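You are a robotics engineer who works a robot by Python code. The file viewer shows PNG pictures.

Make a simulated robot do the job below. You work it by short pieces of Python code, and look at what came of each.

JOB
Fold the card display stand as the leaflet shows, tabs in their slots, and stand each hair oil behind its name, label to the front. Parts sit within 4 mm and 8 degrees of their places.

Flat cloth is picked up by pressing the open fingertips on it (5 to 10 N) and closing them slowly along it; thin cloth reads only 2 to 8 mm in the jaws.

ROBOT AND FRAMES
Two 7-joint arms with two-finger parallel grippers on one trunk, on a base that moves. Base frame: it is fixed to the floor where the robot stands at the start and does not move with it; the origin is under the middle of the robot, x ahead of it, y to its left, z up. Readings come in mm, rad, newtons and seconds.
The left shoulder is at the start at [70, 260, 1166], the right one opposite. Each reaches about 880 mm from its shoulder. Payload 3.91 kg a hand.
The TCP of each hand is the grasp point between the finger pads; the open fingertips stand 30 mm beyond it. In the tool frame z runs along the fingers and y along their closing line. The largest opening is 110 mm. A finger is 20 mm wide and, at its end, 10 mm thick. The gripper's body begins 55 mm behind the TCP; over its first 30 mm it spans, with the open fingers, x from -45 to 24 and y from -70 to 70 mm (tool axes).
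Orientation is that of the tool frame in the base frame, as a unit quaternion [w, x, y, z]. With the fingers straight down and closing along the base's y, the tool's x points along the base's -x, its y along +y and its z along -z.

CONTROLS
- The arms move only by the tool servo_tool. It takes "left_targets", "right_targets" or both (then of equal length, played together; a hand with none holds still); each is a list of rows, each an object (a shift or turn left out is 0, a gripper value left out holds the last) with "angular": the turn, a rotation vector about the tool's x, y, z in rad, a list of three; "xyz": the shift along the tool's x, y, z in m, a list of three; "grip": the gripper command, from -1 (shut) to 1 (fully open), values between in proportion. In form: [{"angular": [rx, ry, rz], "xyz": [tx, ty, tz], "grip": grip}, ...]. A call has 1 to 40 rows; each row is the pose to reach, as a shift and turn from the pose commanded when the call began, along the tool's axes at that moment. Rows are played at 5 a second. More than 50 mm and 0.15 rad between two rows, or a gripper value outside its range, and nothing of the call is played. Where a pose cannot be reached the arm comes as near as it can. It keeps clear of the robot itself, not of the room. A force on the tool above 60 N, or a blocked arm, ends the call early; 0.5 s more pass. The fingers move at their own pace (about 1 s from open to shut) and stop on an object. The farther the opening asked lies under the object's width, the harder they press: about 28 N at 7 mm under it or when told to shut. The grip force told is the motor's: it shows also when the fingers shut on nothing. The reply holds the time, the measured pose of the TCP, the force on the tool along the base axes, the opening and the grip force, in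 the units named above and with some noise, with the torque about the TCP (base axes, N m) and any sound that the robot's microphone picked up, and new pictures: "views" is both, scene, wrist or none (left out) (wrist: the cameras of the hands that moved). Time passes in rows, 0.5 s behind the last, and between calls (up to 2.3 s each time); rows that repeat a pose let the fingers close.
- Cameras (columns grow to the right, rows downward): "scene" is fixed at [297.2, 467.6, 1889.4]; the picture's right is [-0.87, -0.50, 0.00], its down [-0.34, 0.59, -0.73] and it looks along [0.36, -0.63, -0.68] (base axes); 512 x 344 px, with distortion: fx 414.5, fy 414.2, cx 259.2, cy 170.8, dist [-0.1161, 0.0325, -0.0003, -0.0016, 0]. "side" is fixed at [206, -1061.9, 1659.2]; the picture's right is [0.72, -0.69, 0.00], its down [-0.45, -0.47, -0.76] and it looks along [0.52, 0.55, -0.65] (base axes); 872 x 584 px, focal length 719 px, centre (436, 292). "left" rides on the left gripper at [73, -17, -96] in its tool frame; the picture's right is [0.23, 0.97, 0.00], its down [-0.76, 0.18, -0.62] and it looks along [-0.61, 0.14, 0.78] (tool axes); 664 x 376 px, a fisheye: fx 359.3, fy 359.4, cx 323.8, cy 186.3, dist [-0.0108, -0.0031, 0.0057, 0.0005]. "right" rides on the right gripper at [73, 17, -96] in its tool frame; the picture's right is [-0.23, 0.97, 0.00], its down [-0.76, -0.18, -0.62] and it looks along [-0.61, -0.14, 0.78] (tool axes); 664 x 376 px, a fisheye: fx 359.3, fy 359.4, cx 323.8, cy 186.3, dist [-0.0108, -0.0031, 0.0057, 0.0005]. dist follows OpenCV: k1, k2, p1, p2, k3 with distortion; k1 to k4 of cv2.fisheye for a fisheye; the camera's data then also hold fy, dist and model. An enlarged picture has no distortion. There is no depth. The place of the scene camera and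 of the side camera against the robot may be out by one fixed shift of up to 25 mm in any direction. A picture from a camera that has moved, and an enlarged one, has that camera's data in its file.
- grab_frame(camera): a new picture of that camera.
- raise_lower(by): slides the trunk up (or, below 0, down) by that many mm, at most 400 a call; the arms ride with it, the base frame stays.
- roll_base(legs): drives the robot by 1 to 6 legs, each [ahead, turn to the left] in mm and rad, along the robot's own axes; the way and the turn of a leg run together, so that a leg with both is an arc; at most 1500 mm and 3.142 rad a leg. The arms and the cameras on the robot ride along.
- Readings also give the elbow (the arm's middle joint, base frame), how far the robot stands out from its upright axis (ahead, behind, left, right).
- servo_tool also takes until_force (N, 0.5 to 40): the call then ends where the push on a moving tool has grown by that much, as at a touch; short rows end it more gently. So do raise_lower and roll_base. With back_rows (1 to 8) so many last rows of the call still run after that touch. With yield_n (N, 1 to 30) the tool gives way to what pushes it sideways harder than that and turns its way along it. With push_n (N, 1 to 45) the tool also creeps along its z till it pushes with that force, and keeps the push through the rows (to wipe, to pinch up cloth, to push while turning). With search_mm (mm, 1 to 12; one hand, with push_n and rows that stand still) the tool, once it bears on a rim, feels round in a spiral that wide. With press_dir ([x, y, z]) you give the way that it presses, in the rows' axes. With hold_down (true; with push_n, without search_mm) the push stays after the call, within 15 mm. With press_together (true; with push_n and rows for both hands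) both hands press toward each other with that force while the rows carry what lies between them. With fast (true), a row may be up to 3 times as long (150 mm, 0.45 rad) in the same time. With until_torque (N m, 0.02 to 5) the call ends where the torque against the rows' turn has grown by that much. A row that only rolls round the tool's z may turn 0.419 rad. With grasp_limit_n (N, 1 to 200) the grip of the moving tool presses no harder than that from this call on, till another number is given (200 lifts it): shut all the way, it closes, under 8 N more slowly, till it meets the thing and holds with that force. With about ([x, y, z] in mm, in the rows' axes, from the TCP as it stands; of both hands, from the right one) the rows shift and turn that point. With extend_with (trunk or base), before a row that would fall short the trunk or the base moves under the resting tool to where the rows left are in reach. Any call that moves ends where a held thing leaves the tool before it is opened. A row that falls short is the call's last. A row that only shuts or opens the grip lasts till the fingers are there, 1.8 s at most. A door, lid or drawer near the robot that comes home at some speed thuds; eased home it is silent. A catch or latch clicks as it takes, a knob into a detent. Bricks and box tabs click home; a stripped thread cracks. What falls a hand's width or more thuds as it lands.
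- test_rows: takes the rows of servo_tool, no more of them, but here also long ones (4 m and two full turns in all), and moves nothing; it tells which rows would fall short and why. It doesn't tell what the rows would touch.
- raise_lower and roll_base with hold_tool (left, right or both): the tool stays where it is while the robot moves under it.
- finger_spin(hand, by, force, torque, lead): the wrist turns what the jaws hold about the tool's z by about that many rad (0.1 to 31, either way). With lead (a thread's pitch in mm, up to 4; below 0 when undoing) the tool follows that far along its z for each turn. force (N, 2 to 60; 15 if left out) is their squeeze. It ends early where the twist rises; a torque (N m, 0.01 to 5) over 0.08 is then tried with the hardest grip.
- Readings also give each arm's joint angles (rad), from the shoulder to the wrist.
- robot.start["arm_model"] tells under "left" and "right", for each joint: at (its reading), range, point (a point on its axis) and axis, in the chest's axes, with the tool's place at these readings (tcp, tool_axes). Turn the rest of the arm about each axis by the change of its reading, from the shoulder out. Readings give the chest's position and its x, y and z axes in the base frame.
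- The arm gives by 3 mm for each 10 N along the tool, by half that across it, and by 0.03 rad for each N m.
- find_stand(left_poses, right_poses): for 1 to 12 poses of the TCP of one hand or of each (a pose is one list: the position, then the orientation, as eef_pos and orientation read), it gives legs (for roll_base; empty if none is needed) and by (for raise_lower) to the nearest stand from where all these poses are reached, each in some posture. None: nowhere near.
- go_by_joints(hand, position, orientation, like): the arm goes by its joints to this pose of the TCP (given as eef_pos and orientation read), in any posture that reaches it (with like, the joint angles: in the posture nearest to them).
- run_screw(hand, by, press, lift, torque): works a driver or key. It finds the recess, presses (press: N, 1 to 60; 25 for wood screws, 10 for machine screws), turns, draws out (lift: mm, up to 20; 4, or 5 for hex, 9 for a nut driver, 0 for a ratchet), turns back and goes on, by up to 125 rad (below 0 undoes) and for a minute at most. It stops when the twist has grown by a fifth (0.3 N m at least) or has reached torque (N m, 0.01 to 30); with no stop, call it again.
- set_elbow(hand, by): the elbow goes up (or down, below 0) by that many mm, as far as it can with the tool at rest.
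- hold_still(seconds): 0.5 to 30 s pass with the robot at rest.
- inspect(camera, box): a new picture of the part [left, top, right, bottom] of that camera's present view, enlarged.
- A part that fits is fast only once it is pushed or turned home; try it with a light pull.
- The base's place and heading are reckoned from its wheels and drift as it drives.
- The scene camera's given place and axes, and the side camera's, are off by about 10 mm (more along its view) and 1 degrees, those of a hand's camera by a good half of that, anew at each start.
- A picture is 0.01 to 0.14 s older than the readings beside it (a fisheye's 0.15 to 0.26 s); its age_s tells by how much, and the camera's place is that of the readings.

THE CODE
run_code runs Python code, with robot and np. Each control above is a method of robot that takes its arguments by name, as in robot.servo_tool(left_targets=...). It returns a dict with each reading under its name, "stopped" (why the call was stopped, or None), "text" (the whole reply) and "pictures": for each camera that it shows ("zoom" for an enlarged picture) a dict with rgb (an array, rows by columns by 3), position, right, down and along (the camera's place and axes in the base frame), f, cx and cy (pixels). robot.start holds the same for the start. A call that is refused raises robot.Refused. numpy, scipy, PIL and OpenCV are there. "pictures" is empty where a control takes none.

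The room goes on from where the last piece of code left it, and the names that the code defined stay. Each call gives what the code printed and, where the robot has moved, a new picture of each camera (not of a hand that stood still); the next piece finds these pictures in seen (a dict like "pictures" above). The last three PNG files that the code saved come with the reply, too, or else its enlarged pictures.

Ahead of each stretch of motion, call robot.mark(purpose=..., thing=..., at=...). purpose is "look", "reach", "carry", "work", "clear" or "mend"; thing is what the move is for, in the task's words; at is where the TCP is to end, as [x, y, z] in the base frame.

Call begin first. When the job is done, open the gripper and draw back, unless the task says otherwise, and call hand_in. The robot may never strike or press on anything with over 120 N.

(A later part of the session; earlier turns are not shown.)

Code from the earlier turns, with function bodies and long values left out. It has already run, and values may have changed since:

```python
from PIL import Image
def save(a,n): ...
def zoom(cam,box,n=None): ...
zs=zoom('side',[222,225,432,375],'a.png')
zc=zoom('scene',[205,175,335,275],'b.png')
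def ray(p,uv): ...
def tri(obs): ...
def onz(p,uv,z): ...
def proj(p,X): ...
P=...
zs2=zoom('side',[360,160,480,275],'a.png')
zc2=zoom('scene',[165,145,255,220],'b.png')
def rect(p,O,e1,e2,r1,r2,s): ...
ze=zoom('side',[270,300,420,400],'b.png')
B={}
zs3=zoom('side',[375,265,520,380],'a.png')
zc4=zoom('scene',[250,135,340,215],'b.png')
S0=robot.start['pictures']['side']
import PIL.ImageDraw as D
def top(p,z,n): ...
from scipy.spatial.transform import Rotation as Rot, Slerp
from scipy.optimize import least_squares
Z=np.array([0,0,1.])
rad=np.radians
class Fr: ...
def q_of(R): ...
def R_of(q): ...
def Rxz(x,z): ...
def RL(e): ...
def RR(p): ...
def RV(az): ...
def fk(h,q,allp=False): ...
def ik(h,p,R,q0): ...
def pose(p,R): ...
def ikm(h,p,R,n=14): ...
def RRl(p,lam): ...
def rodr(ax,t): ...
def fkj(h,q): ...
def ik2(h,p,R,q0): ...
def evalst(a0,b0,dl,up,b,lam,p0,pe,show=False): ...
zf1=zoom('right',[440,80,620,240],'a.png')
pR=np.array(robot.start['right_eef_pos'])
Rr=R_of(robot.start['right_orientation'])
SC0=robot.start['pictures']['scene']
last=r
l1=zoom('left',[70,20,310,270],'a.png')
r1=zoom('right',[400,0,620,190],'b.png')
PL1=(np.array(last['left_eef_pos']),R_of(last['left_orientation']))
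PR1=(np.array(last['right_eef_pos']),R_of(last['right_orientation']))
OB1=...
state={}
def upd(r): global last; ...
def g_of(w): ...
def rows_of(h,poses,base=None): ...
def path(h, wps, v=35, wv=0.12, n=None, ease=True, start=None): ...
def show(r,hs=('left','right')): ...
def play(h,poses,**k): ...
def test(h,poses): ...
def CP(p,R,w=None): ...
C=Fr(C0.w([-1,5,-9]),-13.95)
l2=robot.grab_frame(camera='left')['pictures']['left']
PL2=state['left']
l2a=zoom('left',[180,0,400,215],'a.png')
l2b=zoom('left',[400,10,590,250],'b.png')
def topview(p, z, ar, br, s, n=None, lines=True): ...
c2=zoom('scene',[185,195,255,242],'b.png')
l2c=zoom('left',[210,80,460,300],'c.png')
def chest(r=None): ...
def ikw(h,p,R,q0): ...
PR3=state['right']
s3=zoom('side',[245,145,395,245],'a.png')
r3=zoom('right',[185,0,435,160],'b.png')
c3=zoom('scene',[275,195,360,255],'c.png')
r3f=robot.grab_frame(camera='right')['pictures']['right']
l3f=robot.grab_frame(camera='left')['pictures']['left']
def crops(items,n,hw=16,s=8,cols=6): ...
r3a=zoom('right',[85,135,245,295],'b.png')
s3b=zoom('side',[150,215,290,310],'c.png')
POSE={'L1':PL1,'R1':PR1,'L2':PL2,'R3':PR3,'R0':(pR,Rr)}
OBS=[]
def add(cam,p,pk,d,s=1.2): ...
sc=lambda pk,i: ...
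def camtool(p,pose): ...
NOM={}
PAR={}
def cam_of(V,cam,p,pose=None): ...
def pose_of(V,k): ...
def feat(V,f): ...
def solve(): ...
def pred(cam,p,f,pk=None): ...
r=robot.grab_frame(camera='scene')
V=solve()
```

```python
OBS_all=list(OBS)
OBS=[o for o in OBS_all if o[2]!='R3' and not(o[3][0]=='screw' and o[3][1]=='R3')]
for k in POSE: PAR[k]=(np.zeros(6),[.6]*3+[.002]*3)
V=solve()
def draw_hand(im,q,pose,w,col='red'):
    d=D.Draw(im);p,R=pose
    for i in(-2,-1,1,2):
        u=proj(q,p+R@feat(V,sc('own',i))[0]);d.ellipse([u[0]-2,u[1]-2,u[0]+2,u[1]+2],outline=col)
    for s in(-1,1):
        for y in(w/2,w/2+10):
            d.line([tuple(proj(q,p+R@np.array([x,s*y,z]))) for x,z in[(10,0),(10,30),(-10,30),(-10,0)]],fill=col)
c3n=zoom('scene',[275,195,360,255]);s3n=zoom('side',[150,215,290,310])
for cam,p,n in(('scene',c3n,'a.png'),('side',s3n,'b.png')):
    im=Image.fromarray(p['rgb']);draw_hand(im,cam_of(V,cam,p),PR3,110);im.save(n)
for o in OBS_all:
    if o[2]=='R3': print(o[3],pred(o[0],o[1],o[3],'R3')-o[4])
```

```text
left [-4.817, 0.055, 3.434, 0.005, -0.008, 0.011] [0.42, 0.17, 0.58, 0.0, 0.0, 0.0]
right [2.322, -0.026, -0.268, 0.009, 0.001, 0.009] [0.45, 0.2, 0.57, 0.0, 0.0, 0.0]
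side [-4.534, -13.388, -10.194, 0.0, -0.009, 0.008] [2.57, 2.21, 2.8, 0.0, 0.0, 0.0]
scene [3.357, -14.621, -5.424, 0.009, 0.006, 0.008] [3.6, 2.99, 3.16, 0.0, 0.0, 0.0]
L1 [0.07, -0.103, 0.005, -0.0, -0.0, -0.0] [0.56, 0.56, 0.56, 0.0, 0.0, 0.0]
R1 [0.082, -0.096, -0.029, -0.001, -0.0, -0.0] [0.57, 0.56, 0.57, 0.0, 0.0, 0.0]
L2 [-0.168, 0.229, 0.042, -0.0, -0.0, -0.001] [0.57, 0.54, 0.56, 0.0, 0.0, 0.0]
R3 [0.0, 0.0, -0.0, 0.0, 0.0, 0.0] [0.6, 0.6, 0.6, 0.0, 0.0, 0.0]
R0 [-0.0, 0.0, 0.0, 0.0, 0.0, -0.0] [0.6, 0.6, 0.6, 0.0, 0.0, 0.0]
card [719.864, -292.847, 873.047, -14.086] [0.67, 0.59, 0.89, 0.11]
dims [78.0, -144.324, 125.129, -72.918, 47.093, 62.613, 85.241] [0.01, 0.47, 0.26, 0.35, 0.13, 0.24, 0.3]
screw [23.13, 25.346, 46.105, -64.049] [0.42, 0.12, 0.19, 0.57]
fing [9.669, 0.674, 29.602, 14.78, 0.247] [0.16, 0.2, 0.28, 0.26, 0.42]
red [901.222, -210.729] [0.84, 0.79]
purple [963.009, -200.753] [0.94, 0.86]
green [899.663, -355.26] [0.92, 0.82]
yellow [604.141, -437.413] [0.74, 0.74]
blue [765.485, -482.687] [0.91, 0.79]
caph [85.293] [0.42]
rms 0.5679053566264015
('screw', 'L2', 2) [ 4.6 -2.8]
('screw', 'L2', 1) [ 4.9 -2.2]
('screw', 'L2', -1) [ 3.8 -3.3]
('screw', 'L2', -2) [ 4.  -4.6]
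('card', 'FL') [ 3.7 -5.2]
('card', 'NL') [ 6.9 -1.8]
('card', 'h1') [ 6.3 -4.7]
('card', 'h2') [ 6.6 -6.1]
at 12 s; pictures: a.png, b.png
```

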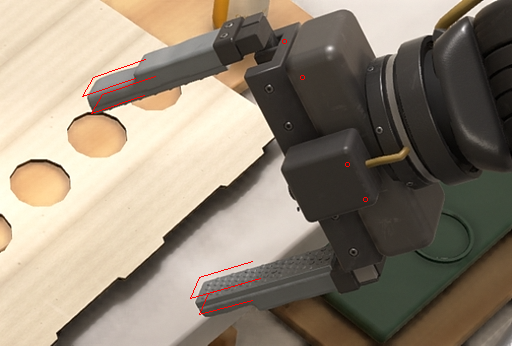

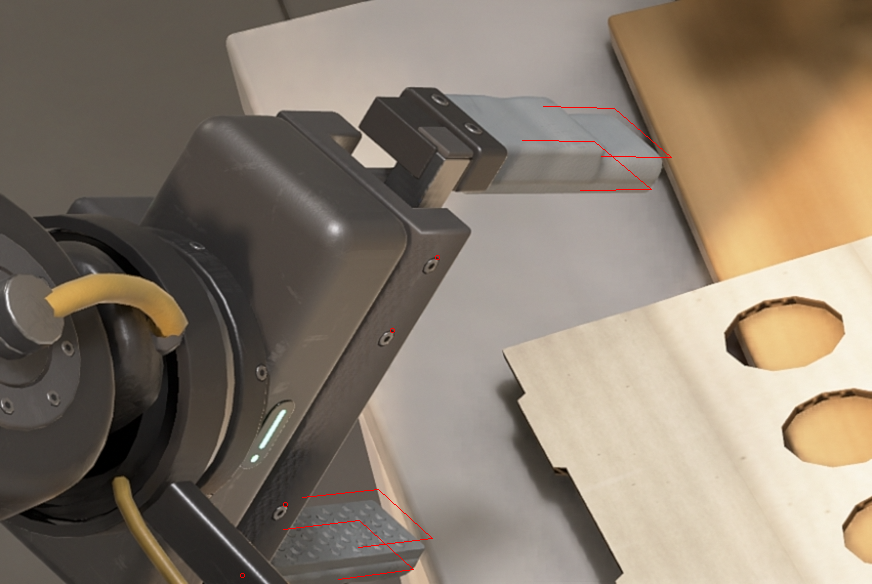

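```python
_feat=feat
def feat(V,f):
    if f[0]=='bscrew':
        s=V['screw'];p,R=pose_of(V,f[1]);return [p+R@np.array([-s[0],np.sign(f[2])*s[abs(f[2])],s[3]])]
    return _feat(V,f)
OBS=[(o[:3]+(('bscrew',)+o[3][1:],)+o[4:] if (o[0]=='scene' and o[3][:2]==('screw','R3')) else o) for o in OBS_all]
for k in POSE: PAR[k]=(np.zeros(6),[.7]*3+[.003]*3)
V=solve()
C=Fr(V['card'][:3],V['card'][3])
print(C.l(state['left'][0]),C.l(state['right'][0]))
def cal(cam,p,pose=None): return cam_of(V,cam,p,(pose or state[cam]) if cam in('left','right') else None)
q=cal('left',l2a,pose_of(V,'L2'))
for uv in [(243,291),(266,295),(231,469),(207,465),(284,99),(306,103),(589,10),(549,390),(111,557)]: print(C.l(onz(q,uv,C.o[2])))
q=cal('side',ze);t=onz(q,(309,536),C.o[2]-3);print(C.l(t),[proj(q,t-[0,0,dz]) for dz in(10,12,14)])
```

```text
left [-4.588, 0.07, 2.996, 0.006, -0.008, 0.01] [0.37, 0.18, 0.52, 0.0, 0.0, 0.0]
right [2.504, -0.291, -0.728, 0.007, 0.002, 0.007] [0.38, 0.19, 0.51, 0.0, 0.0, 0.0]
side [-1.894, -14.56, -9.446, 0.001, -0.008, 0.01] [2.28, 2.09, 2.42, 0.0, 0.0, 0.0]
scene [4.331, -14.473, -4.916, 0.009, 0.006, 0.009] [2.96, 2.57, 2.76, 0.0, 0.0, 0.0]
L1 [0.423, -0.139, -0.227, -0.0, -0.001, 0.001] [0.67, 0.65, 0.65, 0.0, 0.0, 0.0]
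R1 [0.547, -0.246, 0.053, -0.002, -0.002, -0.001] [0.7, 0.65, 0.66, 0.0, 0.0, 0.0]
L2 [-0.018, 0.452, 0.589, -0.001, -0.001, -0.004] [0.6, 0.58, 0.57, 0.0, 0.0, 0.0]
R3 [-1.004, -0.027, -0.385, 0.001, 0.0, -0.001] [0.61, 0.56, 0.6, 0.0, 0.0, 0.0]
R0 [0.0, -0.0, -0.0, -0.0, -0.0, -0.0] [0.7, 0.7, 0.7, 0.0, 0.0, 0.0]
card [720.152, -292.47, 873.95, -14.038] [0.68, 0.52, 0.67, 0.12]
dims [78.0, -144.217, 125.124, -72.931, 47.093, 62.648, 85.123] [0.01, 0.46, 0.26, 0.34, 0.13, 0.24, 0.29]
screw [23.346, 25.299, 46.08, -64.471] [0.33, 0.1, 0.16, 0.48]
fing [9.812, 0.88, 29.451, 14.748, 0.231] [0.15, 0.19, 0.3, 0.23, 0.41]
red [901.444, -210.165] [0.87, 0.82]
purple [963.155, -200.14] [0.98, 0.9]
green [900.035, -354.78] [0.94, 0.83]
yellow [604.849, -437.152] [0.73, 0.67]
blue [766.129, -482.383] [0.91, 0.76]
caph [85.15] [0.4]
rms 0.5180953132323556
scene None ('card', 'NR') [-0.3 -2.1]
[ 24.2 132.4  63.9] [-179.1    4.5   98.1]
[64.9 66.1  0. ]
[60.3 65.9  0. ]
[ 60.1 104.1   0. ]
[ 64.6 104.2   0. ]
[65. 19.  0.]
[60.3 18.7  0. ]
[  0.5 -25.1   0. ]
[-0.6 73.9  0. ]
[ 78.1 125.3   0. ]
[-110.1 -203.8   -3. ] [array([312.9, 563. ]), array([313.7, 568.4]), array([314.4, 573.7])]
at 12 s; pictures: none, as the robot has not moved
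```

```python
robot.mark(purpose='work',thing='card display stand (hold the floor panel down)',at=C.w([29.5,118,25]).tolist())
r=play('left',path('left',[CP([29.5,118,28],RL(37))],n=4))
dn=(state['left'][1].T@-Z).tolist()
r=upd(robot.servo_tool(left_targets=[{}]*4,push_n=15,press_dir=dn,hold_down=True));show(r);print(r['text'])
```

```text
t 13.4 stopped: None {}
  left [ 30.5 118.2  28.8] F [ 0.  -0.2  0.6] T [0.0, -0.06, 0.01] w 20.3 0.0
  right [-178.8    4.3   98.3] F [ 0.4  0.8 -0.4] T [0.01, -0.01, 0.01] w 110.0 0.1
t 14.4 stopped: None {}
  left [ 31.1 117.5  26.3] F [-0.7 -0.2 14.5] T [-0.27, 0.12, 0.0] w 20.4 0.0
  right [-179.5    4.4   98.1] F [-1.  -0.6 -0.4] T [-0.01, 0.0, -0.01] w 110.0 0.0
clock: 14.4
left_eef_pos: [778.8, -186.0, 900.3]
left_orientation: [-0.357, -0.545, 0.705, -0.279]
left_force: [-0.7, 0.0, 14.5]
left_mean force: [-0.2, 0.31, 9.81]
left_still pressing with: 15
left_wrist_torque: [-0.27, 0.12, 0.0]
left_width: 20.4
left_finger_force: 0.0
left_joint angles: [1.18, 0.075, -1.721, 0.81, -0.546, 0.564, -2.347]
left_elbow: [653.5, 161.3, 1167.8]
right_eef_pos: [547.1, -244.7, 972.1]
right_orientation: [-0.435, 0.626, -0.623, 0.177]
right_force: [-1.1, -0.3, -0.4]
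right_mean force: [0.41, -0.13, 0.02]
right_wrist_torque: [-0.01, 0.0, -0.01]
right_width: 110.0
right_finger_force: 0.0
right_joint angles: [0.307, 0.908, -1.248, 2.44, 0.337, -0.946, -0.56]
right_elbow: [254.7, -575.1, 1075.1]
left joints allow a turn about the tool's z of: [1.396, -6.109]
trunk travel left (down, up): [-826.0, 114.0]
robot x, y, heading: [191.7, -17.2, -0.177]
stands out: [671.0, 284.0, 334.0, 614.0]
chest position: [194.0, -16.3, 1317.7]
chest axes: [[0.9842, -0.1771, 0.0012], [0.1771, 0.9842, -0.0001], [-0.0012, 0.0004, 1.0]]
at 14 s; pictures: scene, left, side
```

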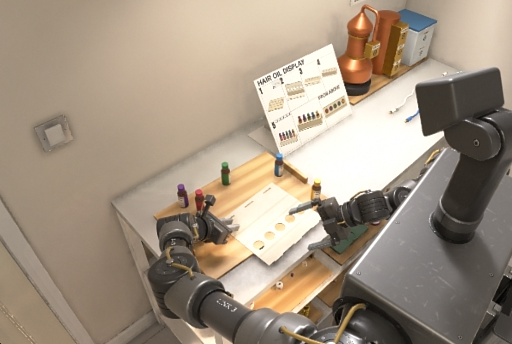

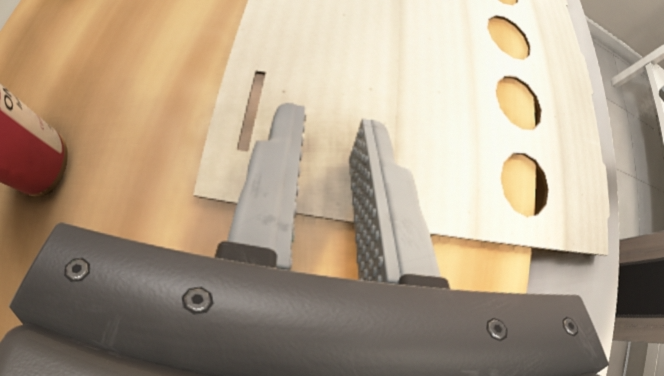

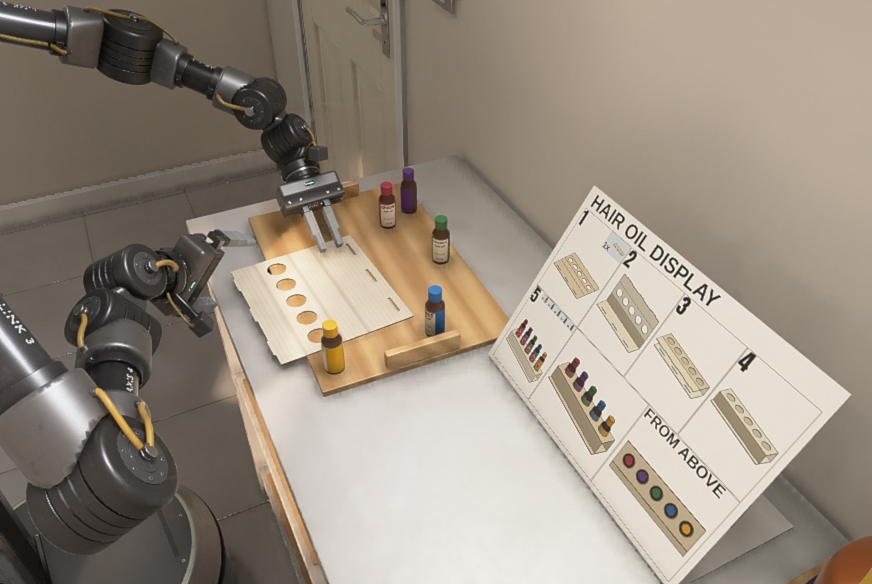

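```python
WR=34;KB=32
def KP(a,h,p,lam=30,b=None,w=None):
    w=w or WR;R=RRl(p,lam);return CP(np.array([a,KB if b is None else b,h])-R@np.array([10,w/2,30]),R,w)
def lift(th,p,i):
    t=rad(th);return KP(-144.2*np.cos(t)-3*np.sin(t)+i*np.cos(rad(p)),144.2*np.sin(t)-3*np.cos(t)-i*np.sin(rad(p)),p)
app=path('right',[KP(-160,2,35),KP(-151,-5,35)],v=14)
up=[lift(*x) for x in[(1,35,6),(5,35,8),(10,35,10),(16,35,13),(23,36,17),(30,39,21),(38,44,23),(46,51,24),(54,59,24),(62,67,24),(70,75,24),(78,82,24),(85,88,24),(90,92,24)]]
test('right',app+up+[KP(40,125,92),KP(80,90,92),KP(95,45,92),KP(70,15,100)])
q=last['right_joint angles']
for x in (app+up)[::2]:
    q,e,m=ikw('right',x[0],x[1],q);print(C.l(x[0]),q.round(2).tolist(),round(e,1),round(m,2))
```

```text
every row is in reach
[-180.2    7.3   92.7] [0.18, 0.86, -1.07, 2.42, 0.22, -0.93, -0.56] 0.0 0.09
[-181.5   18.    68.3] [0.05, 0.77, -0.99, 2.35, 0.27, -0.85, -0.73] 0.0 0.17
[-179.    24.1   45.4] [0.04, 0.74, -1.04, 2.27, 0.36, -0.76, -0.82] 0.0 0.25
[-170.9   25.8   29.3] [0.07, 0.73, -1.09, 2.2, 0.4, -0.7, -0.82] 0.0 0.32
[-154.9   25.7   27.8] [0.14, 0.74, -1.12, 2.16, 0.37, -0.7, -0.75] 0.0 0.35
[-150.    25.7   48. ] [0.19, 0.77, -1.15, 2.21, 0.37, -0.76, -0.72] 0.0 0.3
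[-135.2   25.7   75.6] [0.31, 0.8, -1.17, 2.26, 0.27, -0.85, -0.58] 0.0 0.25
[-109.4   25.7  104.2] [0.63, 0.85, -1.19, 2.28, -0.32, -0.92, 0.13] 0.0 0.23
[-76.2  25.7 129.6] [1.06, 0.8, -1.32, 2.18, -0.89, -0.64, 0.87] 0.0 0.33
[-37.5  25.7 145.6] [1.36, 0.74, -1.54, 1.94, -0.94, -0.21, 1.07] 0.0 0.53
[  1.2  25.7 151. ] [1.51, 0.63, -1.68, 1.63, -0.95, 0.16, 1.08] 0.0 0.52
at 14 s; pictures: scene, side
```

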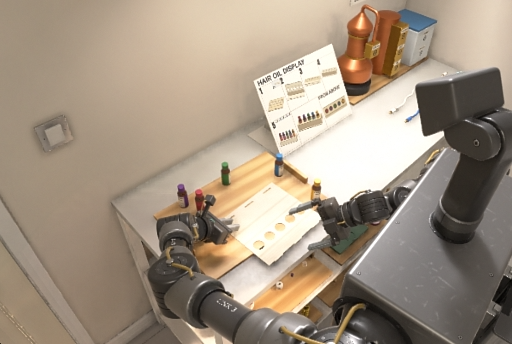

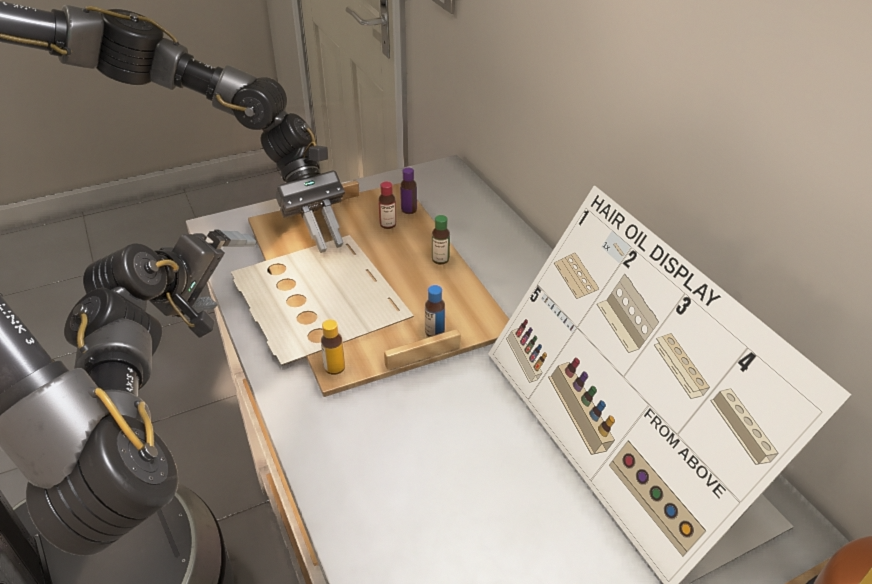

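```python
robot.mark(purpose='reach',thing='card display stand (tab edge)',at=app[-1][0].tolist())
r=play('right',app)
def Know(): p,R=state['right'];return C.l(p+R@np.array([10,last['right_width']/2,30]))
print(Know(),r['right_joint angles'])
zoom('right',[300,20,470,190],'a.png');zoom('scene',[262,225,322,265],'b.png')
```

```text
t 17.2 stopped: None {}
  left [ 31.  117.7  26.3] F [-0.3 -1.  14.5] T [-0.21, 0.1, 0.04] w 20.3 0.1
  right [-165.4   25.8   26.9] F [0.7 0.3 0.8] T [-0.02, 0.0, 0.0] w 34.5 0.1
[-149.9   32.2   -4.9] [0.161, 0.761, -1.206, 2.185, 0.459, -0.698, -0.78]
at 17 s; pictures: scene, right, side, a.png, b.png
```

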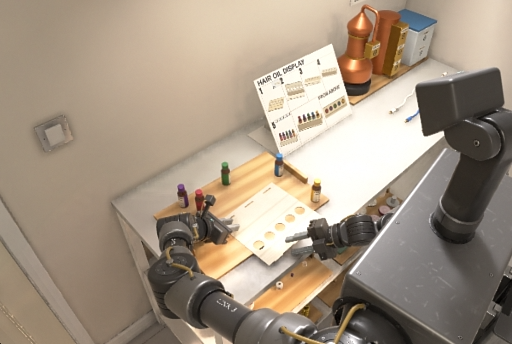

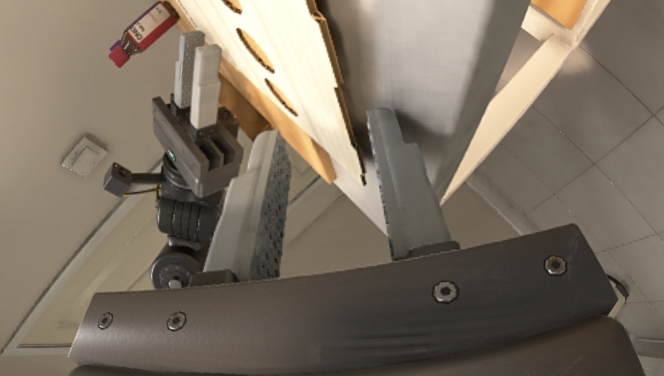

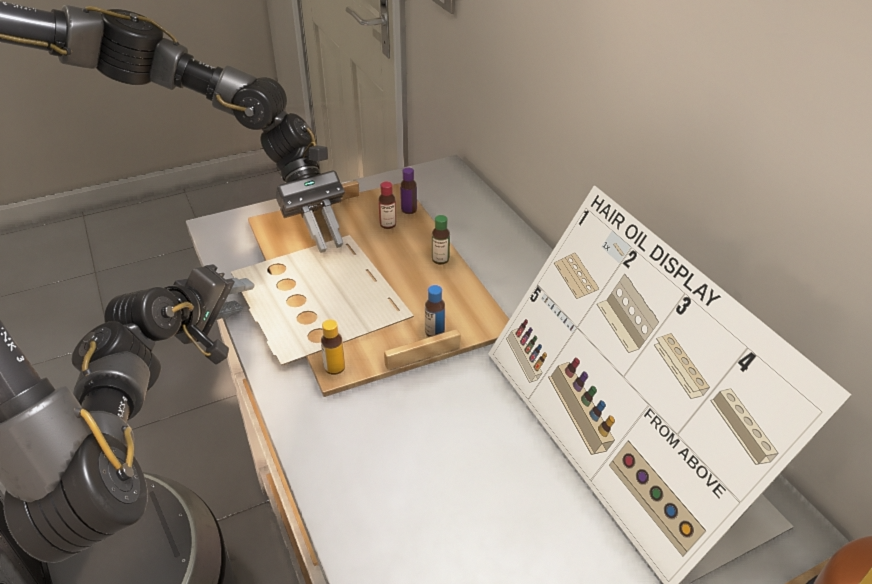

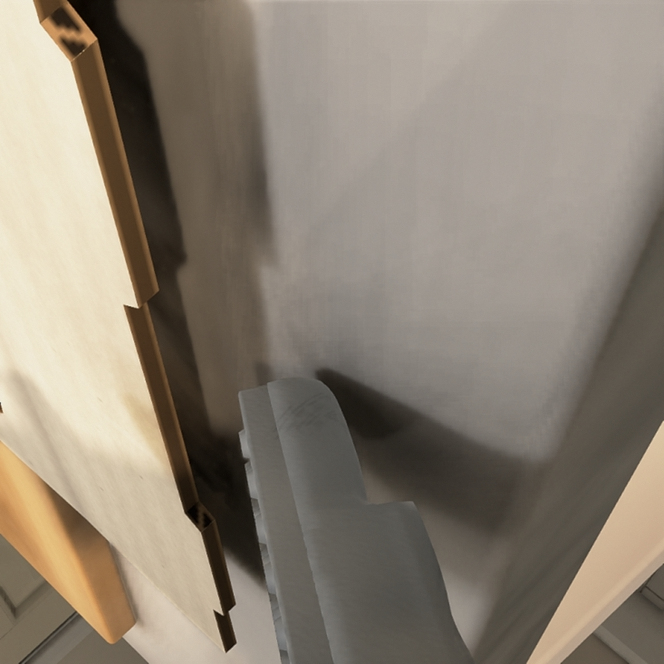

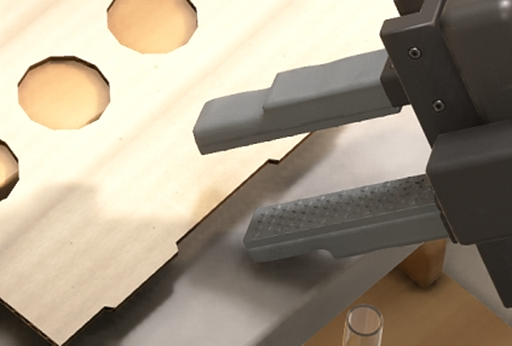

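```python
q=cal('right',zoom('right',[300,20,470,190]))
for X in([-144.2,17.7,0],[-144.2,17.7,-3],[-144.2,125,0],[-144.2,125,-3],[-144.2,-17.7,0]): print(X,proj(q,C.w(X)))
e=proj(q,C.w([-144.2,17.7,0]))
if np.linalg.norm(e-[124,306])<12:
    ps=[KP(-146,-5.5,35),KP(-142,-5.5,35)]+up[:6]
    robot.mark(purpose='work',thing='card display stand (fold the back up)',at=up[-1][0].tolist())
    r=play('right',ps,until_force=10);print(Know(),r['right_joint angles'])
    zoom('side',[200,170,440,380],'a.png')
```

```text
[-144.2, 17.7, 0] [144.1 312. ]
[-144.2, 17.7, -3] [165.  293.3]
[-144.2, 125, 0] [240.1 661. ]
[-144.2, 125, -3] [251.7 650.1]
[-144.2, -17.7, 0] [68.7 37.9]
at 17 s; pictures: 076_zoom.png
```

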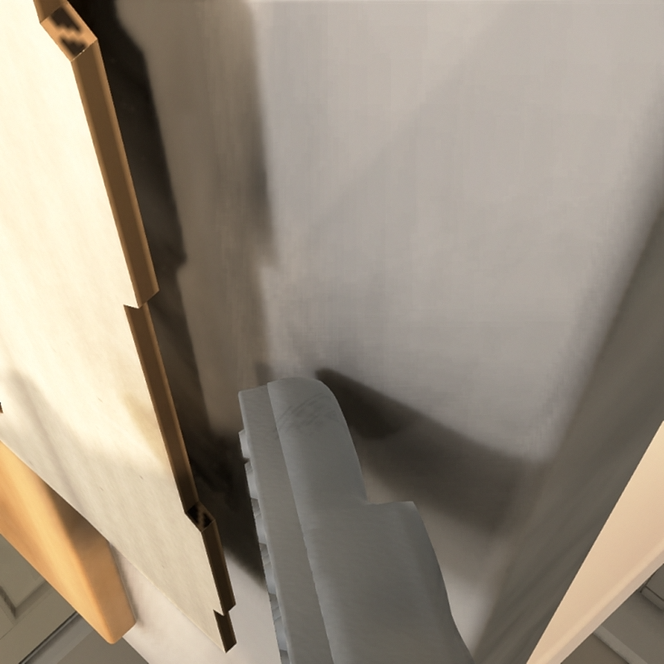

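```python
def f(x):
    qq=dict(q);qq['position']=q['position']+C.R@x[:3]
    return np.concatenate([proj(qq,C.w(X))-uv for X,uv in[([-144.2,x[3],0],(124,306)),([-144.2,125,0],(226,652)),([-144.2,-x[3],0],(40,24))]]+[x[:3]*1.0])
s=least_squares(f,[0,0,0,18]);print(s.x,s.fun)
off=C.R@np.array([-s.x[0],0,0])
if s.x[2]<1:
    ps=[(p+off,R,w) for p,R,w in [KP(-146,-5,35),KP(-142,-5,35)]+up[:6]]
    robot.mark(purpose='work',thing='card display stand (fold the back up)',at=up[-1][0].tolist())
    r=play('right',ps,until_force=10);print(Know(),r['right_joint angles'])
    zoom('side',[200,170,440,380],'a.png')
```

```text
[-3.1 -0.7 -0.4 18.3] [-0.2 -0.2  1.2  0.8 -0.2 -0.1 -3.1 -0.7 -0.4]
t 21.0 stopped: None {}
  left [ 31.  117.6  26.3] F [ 0.2 -0.  14.4] T [-0.28, 0.08, 0.02] w 20.4 0.1
  right [-122.2   26.7   88.3] F [-0.6  0.2 -0.2] T [0.02, -0.01, 0.0] w 34.9 0.5
[-108.9   33.1   55.4] [0.443, 0.831, -1.197, 2.278, 0.086, -0.904, -0.326]
at 21 s; pictures: scene, right, side, a.png
```

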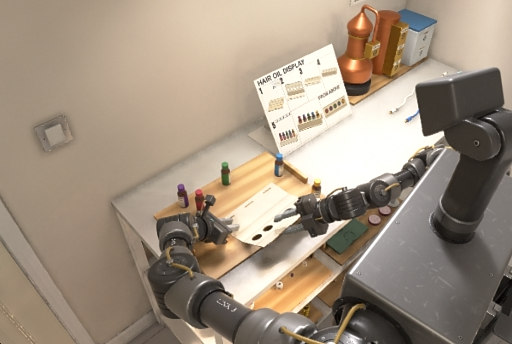

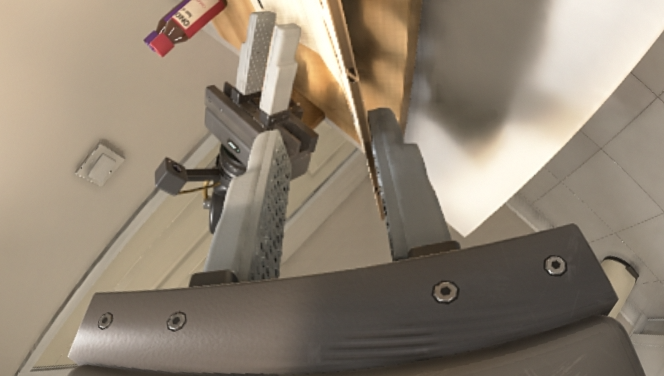

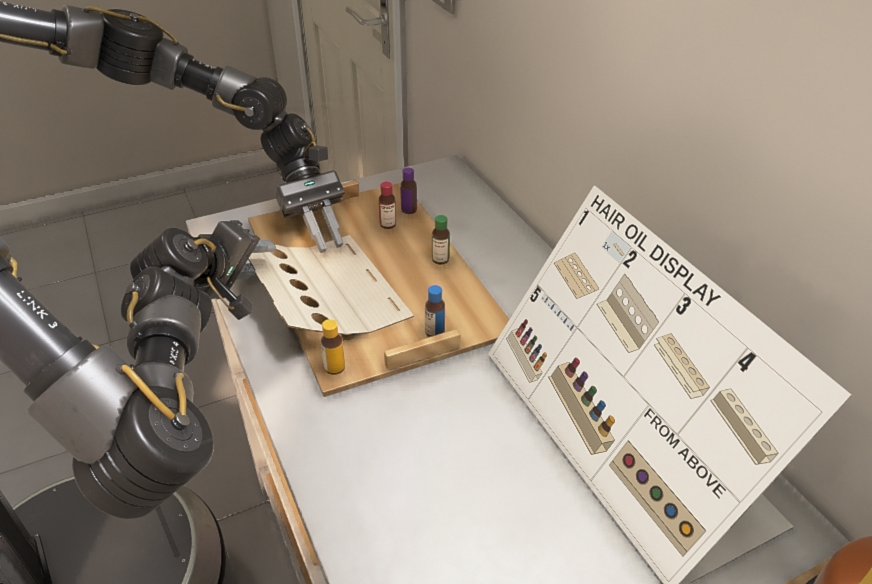

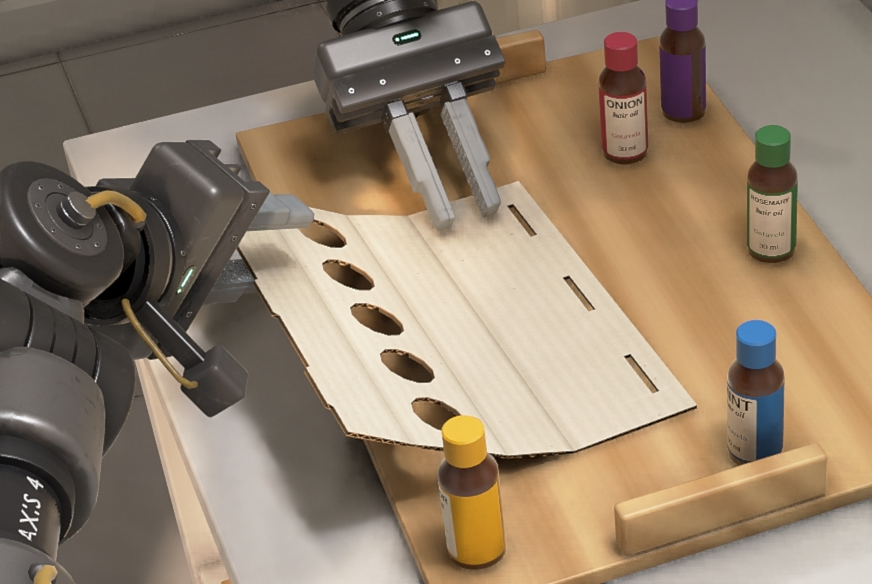

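```python
def section(cam,b,ar,hr,n,s=5):
    base={'side':S0,'scene':SC0}[cam];qb=cam_of(V,cam,base)
    U=np.array([proj(qb,C.w([a,b,h])) for a in ar for h in hr]);lo=U.min(0)-3;hi=U.max(0)+3
    z=zoom(cam,[int(lo[0]),int(lo[1]),int(hi[0]),int(hi[1])]);q=cam_of(V,cam,z)
    im=Image.fromarray(rect(q,C.w([0,b,0]),C.R[:,0],-Z,ar,(-hr[1],-hr[0]),s));d=D.Draw(im)
    for a in range(int(np.ceil(ar[0]/20))*20,ar[1],20):
        d.text(((a-ar[0])*s+2,2),str(a),fill='blue')
        for h in range(0,hr[1],20):
            u,v=(a-ar[0])*s,(hr[1]-h)*s;d.line([u-3,v,u+3,v],fill='blue');d.line([u,v-3,u,v+3],fill='blue');d.text((2,v),str(h),fill='blue')
    im.save(n);return q
section('side',-125,(-150,90),(-15,90),'a.png');section('scene',125,(-150,90),(-15,90),'b.png');
```

```text
at 21 s; pictures: a.png, b.png
```

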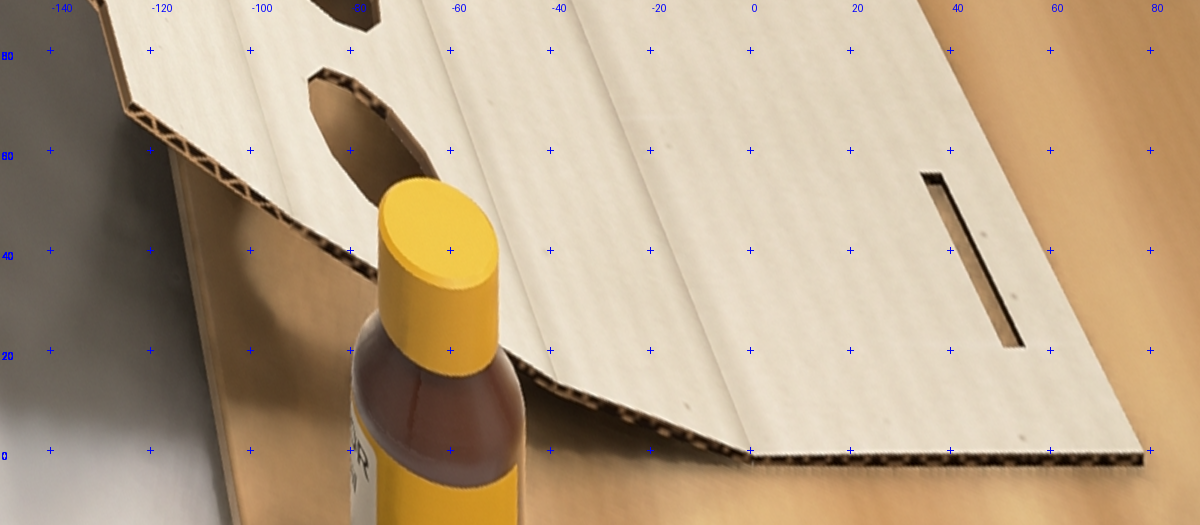

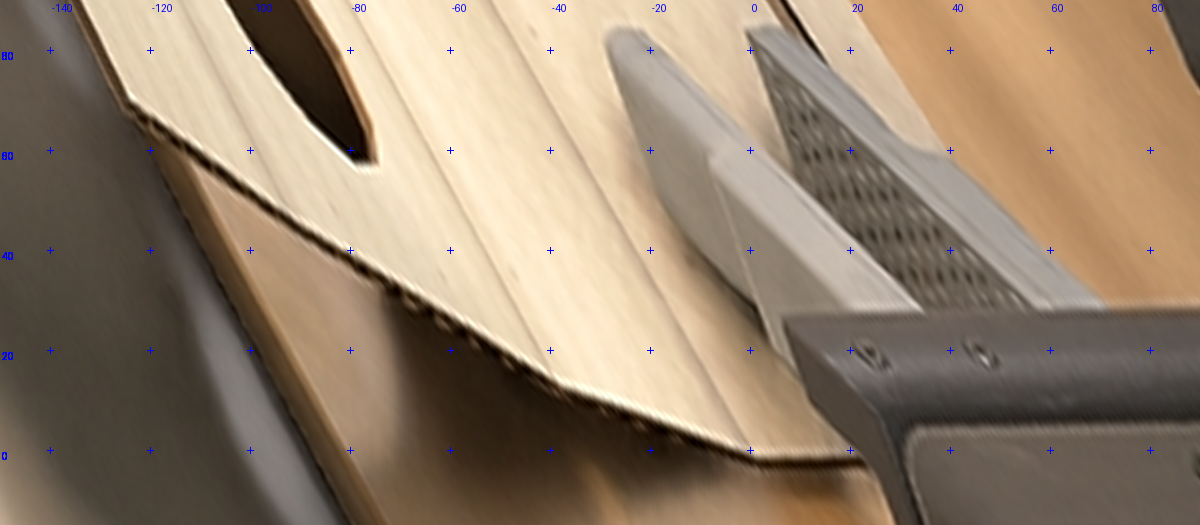

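```python
ps=[lift(*x) for x in[(34,43,24),(40,50,25),(47,57,26),(54,64,26),(61,71,26),(68,78,26),(75,84,26),(82,89,26),(87,92,26),(90,93,26)]]
r=play('right',ps);print(Know(),r['right_joint angles'])
section('side',-125,(-60,110),(-15,160),'a.png');zoom('scene',[205,150,330,265],'b.png')
```

```text
t 24.3 stopped: None {}
  left [ 31.3 117.3  26. ] F [ 0.4  0.2 15.4] T [-0.25, 0.12, 0.03] w 20.3 0.1
  right [ 14.7  26.1 147.7] F [-1.   0.8  1.3] T [0.0, 0.0, 0.0] w 34.9 0.4
[ -4.4  32.4 117.7] [1.347, 0.555, -1.361, 1.422, -1.248, 0.164, 0.927]
at 24 s; pictures: scene, right, side, a.png, b.png
```

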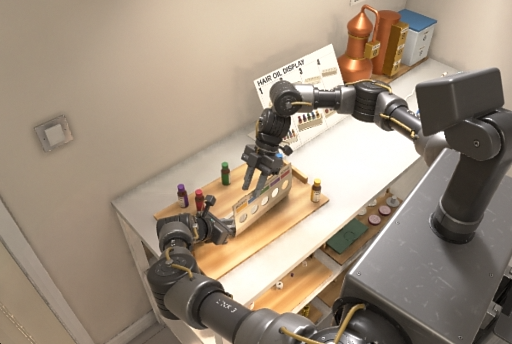

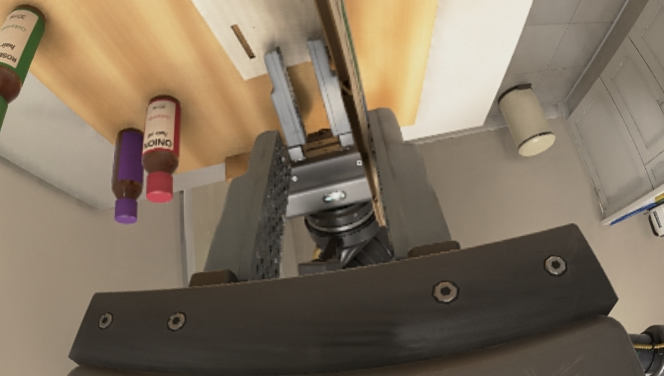

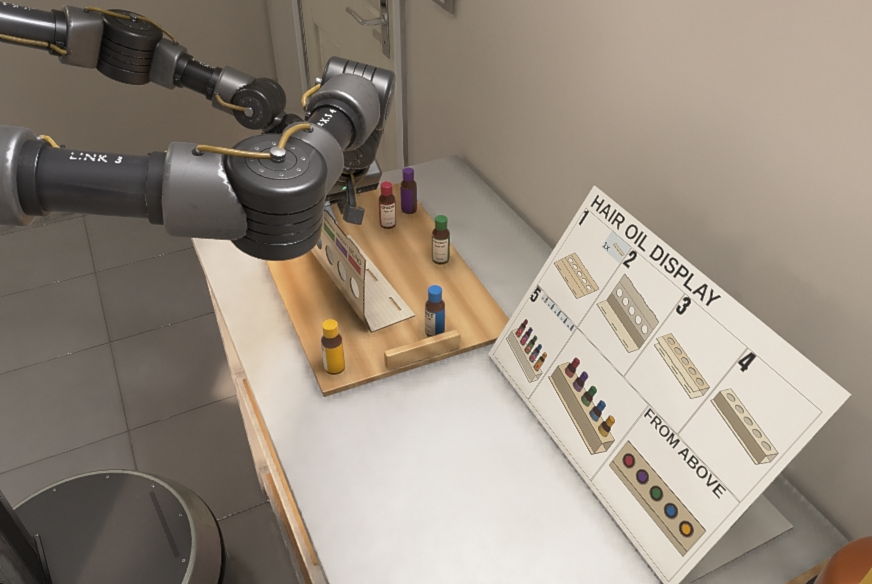

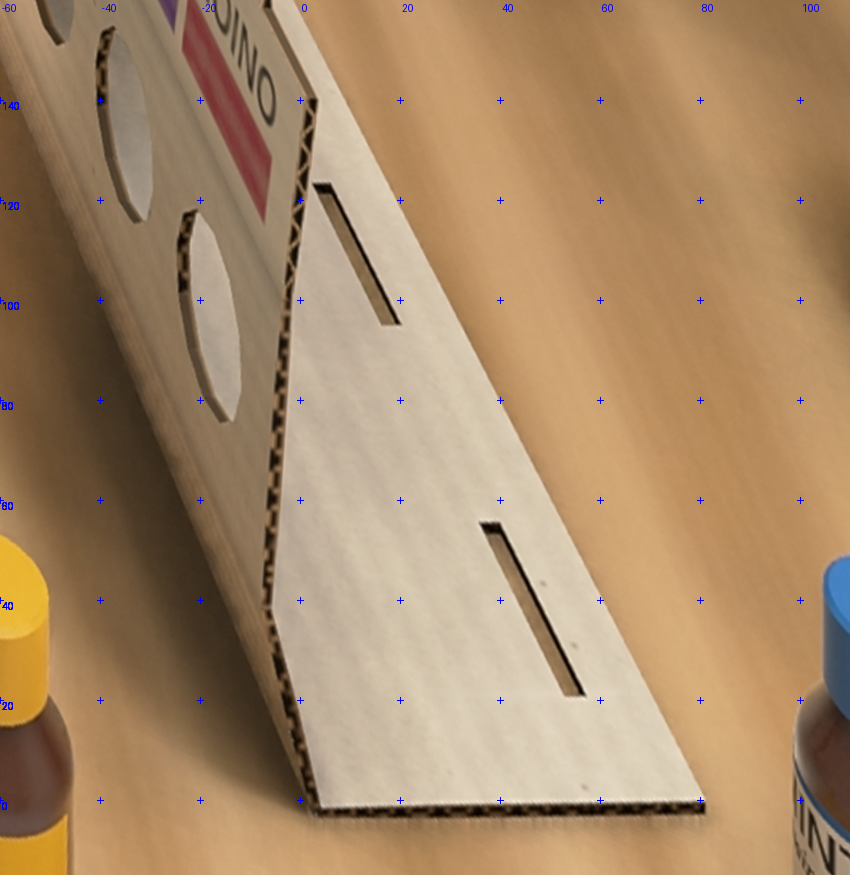

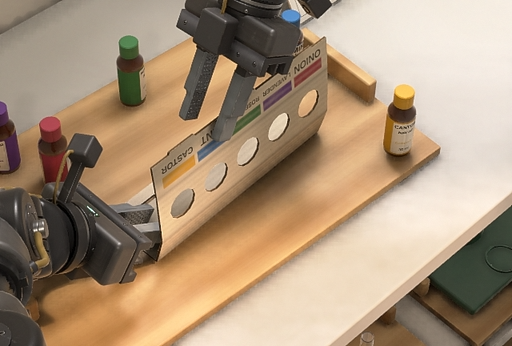

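```python
robot.mark(purpose='work',thing='card display stand (hold the floor panel down, low enough for the top)',at=C.w([31,121,23.3]).tolist())
RLn=state['left'][1];dR=Rot.from_matrix(RL(37).T@RL(29)).as_rotvec();print(dR.round(3).tolist())
dn=(RLn.T@-Z).tolist()
rows=[{'angular':(dR*t).tolist()} for t in(0.15,0.4,0.65,0.88,1)]
r=upd(robot.servo_tool(left_targets=rows,about=[-10,0,30],push_n=18,press_dir=dn,hold_down=True));show(r)
zl_=C.R.T@state['left'][1][:,2];print(np.degrees(np.arcsin(-zl_[2])))
z=zoom('left',[170,30,470,280],'a.png');ql=cal('left',z)
topview(ql,0,(-20,90),(40,150),6,'b.png');section('side',-125,(-60,110),(-15,160),'c.png');
```

```text
[0.0, 0.14, 0.0]
t 25.8 stopped: None {}
  left [ 31.1 120.   24.5] F [-0.8  0.5 17.6] T [-0.36, 0.14, 0.01] w 20.4 0.1
  right [ 14.4  26.3 147.7] F [-1.  -0.1 -0.4] T [0.05, 0.04, 0.03] w 34.4 1.2
27.90038557299273
at 26 s; pictures: scene, left, side, a.png, b.png, c.png
```

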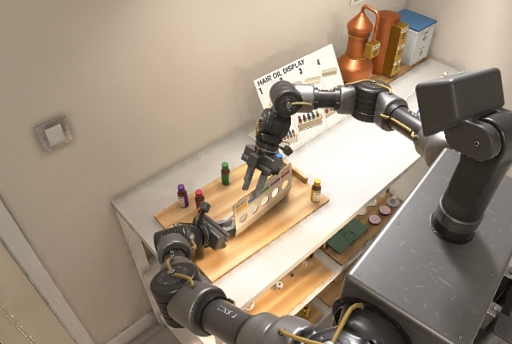

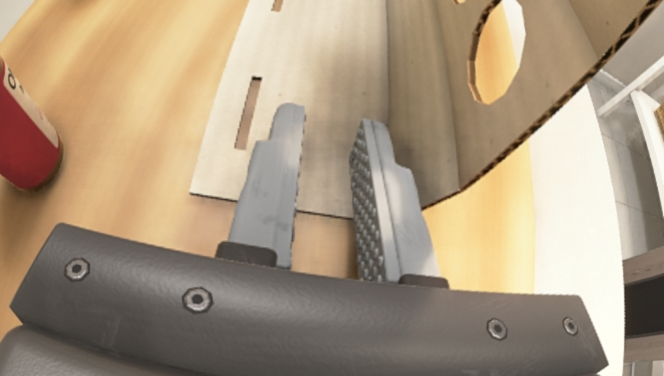

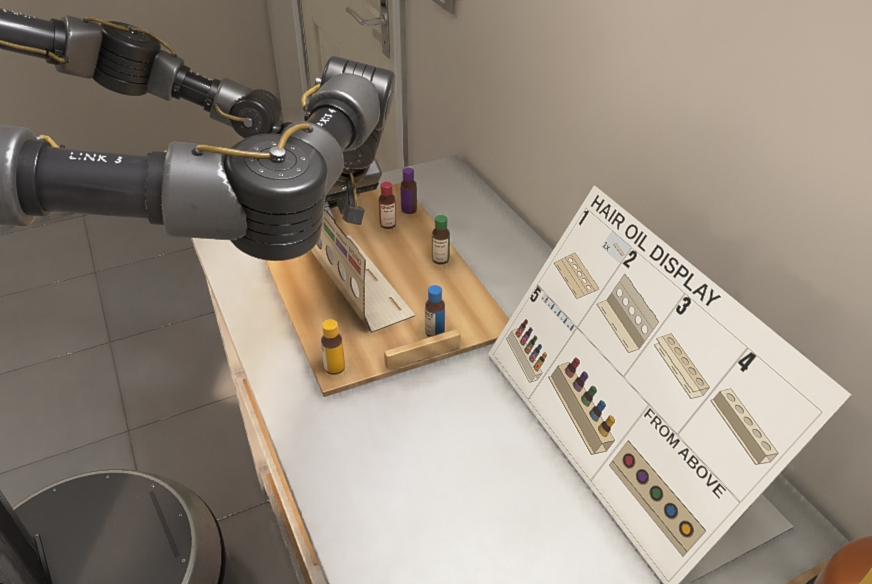

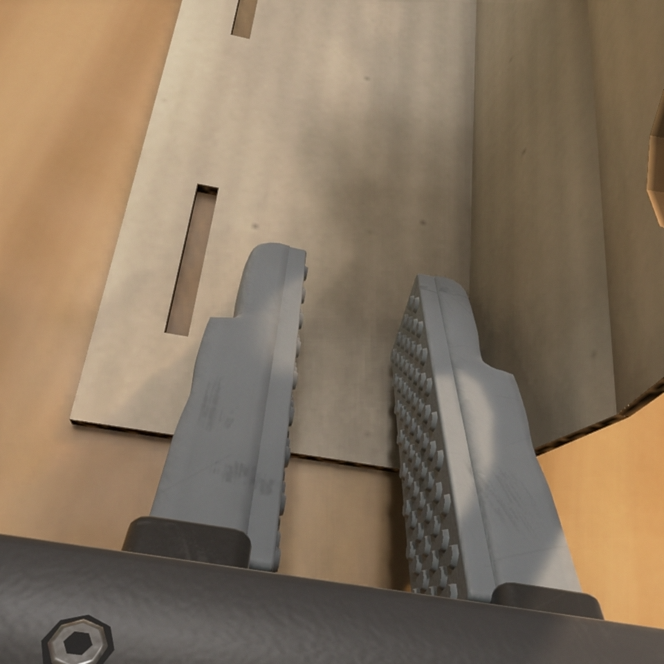

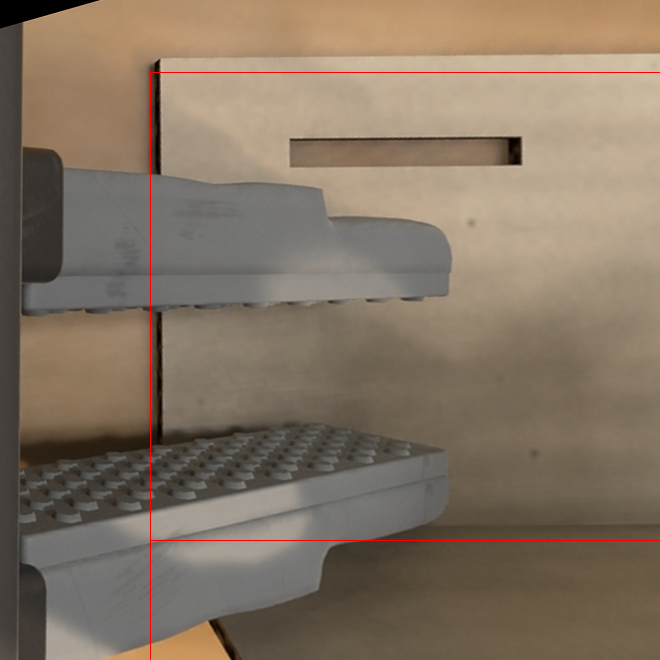

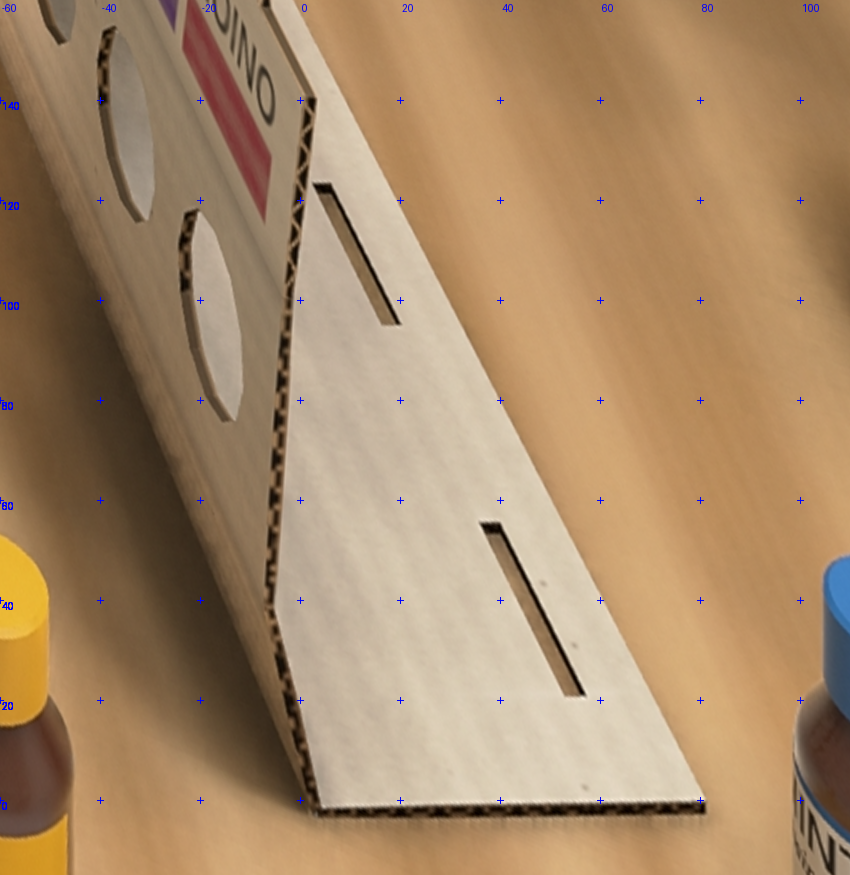

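```python
C=Fr(C.w([2.6,-1.2,0]),C.yaw+0.15)
H2=np.array([2.6,40.4])
def st2(psi,r_,p,b):
    t=rad(psi);K=H2+r_*np.array([-np.cos(t),np.sin(t)])+1.5*np.array([-np.sin(t),-np.cos(t)]);return KP(K[0],K[1],p,b=b)
ps=[st2(*x) for x in[(88,79,93,42),(93,81,93,58),(100,83,92,74),(108,84,91,86),(117,85,90,92),(126,85,89,94),(135,85,88,94),(144,85,86,94),(152,85,85,94),(159,85,84,94),(163,85,83,94)]]
rest=[KP(90,45,82,b=94),KP(96,36,82,b=94,w=17),KP(94,22,85,b=94,w=1),KP(73,18,90,b=94,w=1)]
t=robot.test_rows(right_targets=rows_of('right',ps+rest))['text'];print(t)
if t.startswith('every'):
    robot.mark(purpose='work',thing='card display stand (fold the top over)',at=ps[-1][0].tolist())
    r=play('right',ps);print(Know(),r['right_joint angles'],r['chest position'])
    section('side',-125,(-30,130),(-15,110),'a.png');zoom('scene',[205,150,330,265],'b.png')
```

```text
every row is in reach
t 28.4 stopped: None {}
  left [ 28.  121.3  23.4] F [ 1.3 -0.2 16. ] T [-0.33, 0.11, -0.01] w 20.1 0.0
  right [97.6 86.2 98.2] F [0.3 0.7 1.5] T [0.01, 0.02, -0.02] w 34.4 0.3
[84.3 92.5 65.4] [1.337, 0.307, -1.468, 0.984, -1.049, 0.126, 0.674] [193.7, -16.2, 1317.3]
at 28 s; pictures: scene, right, side, a.png, b.png
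```

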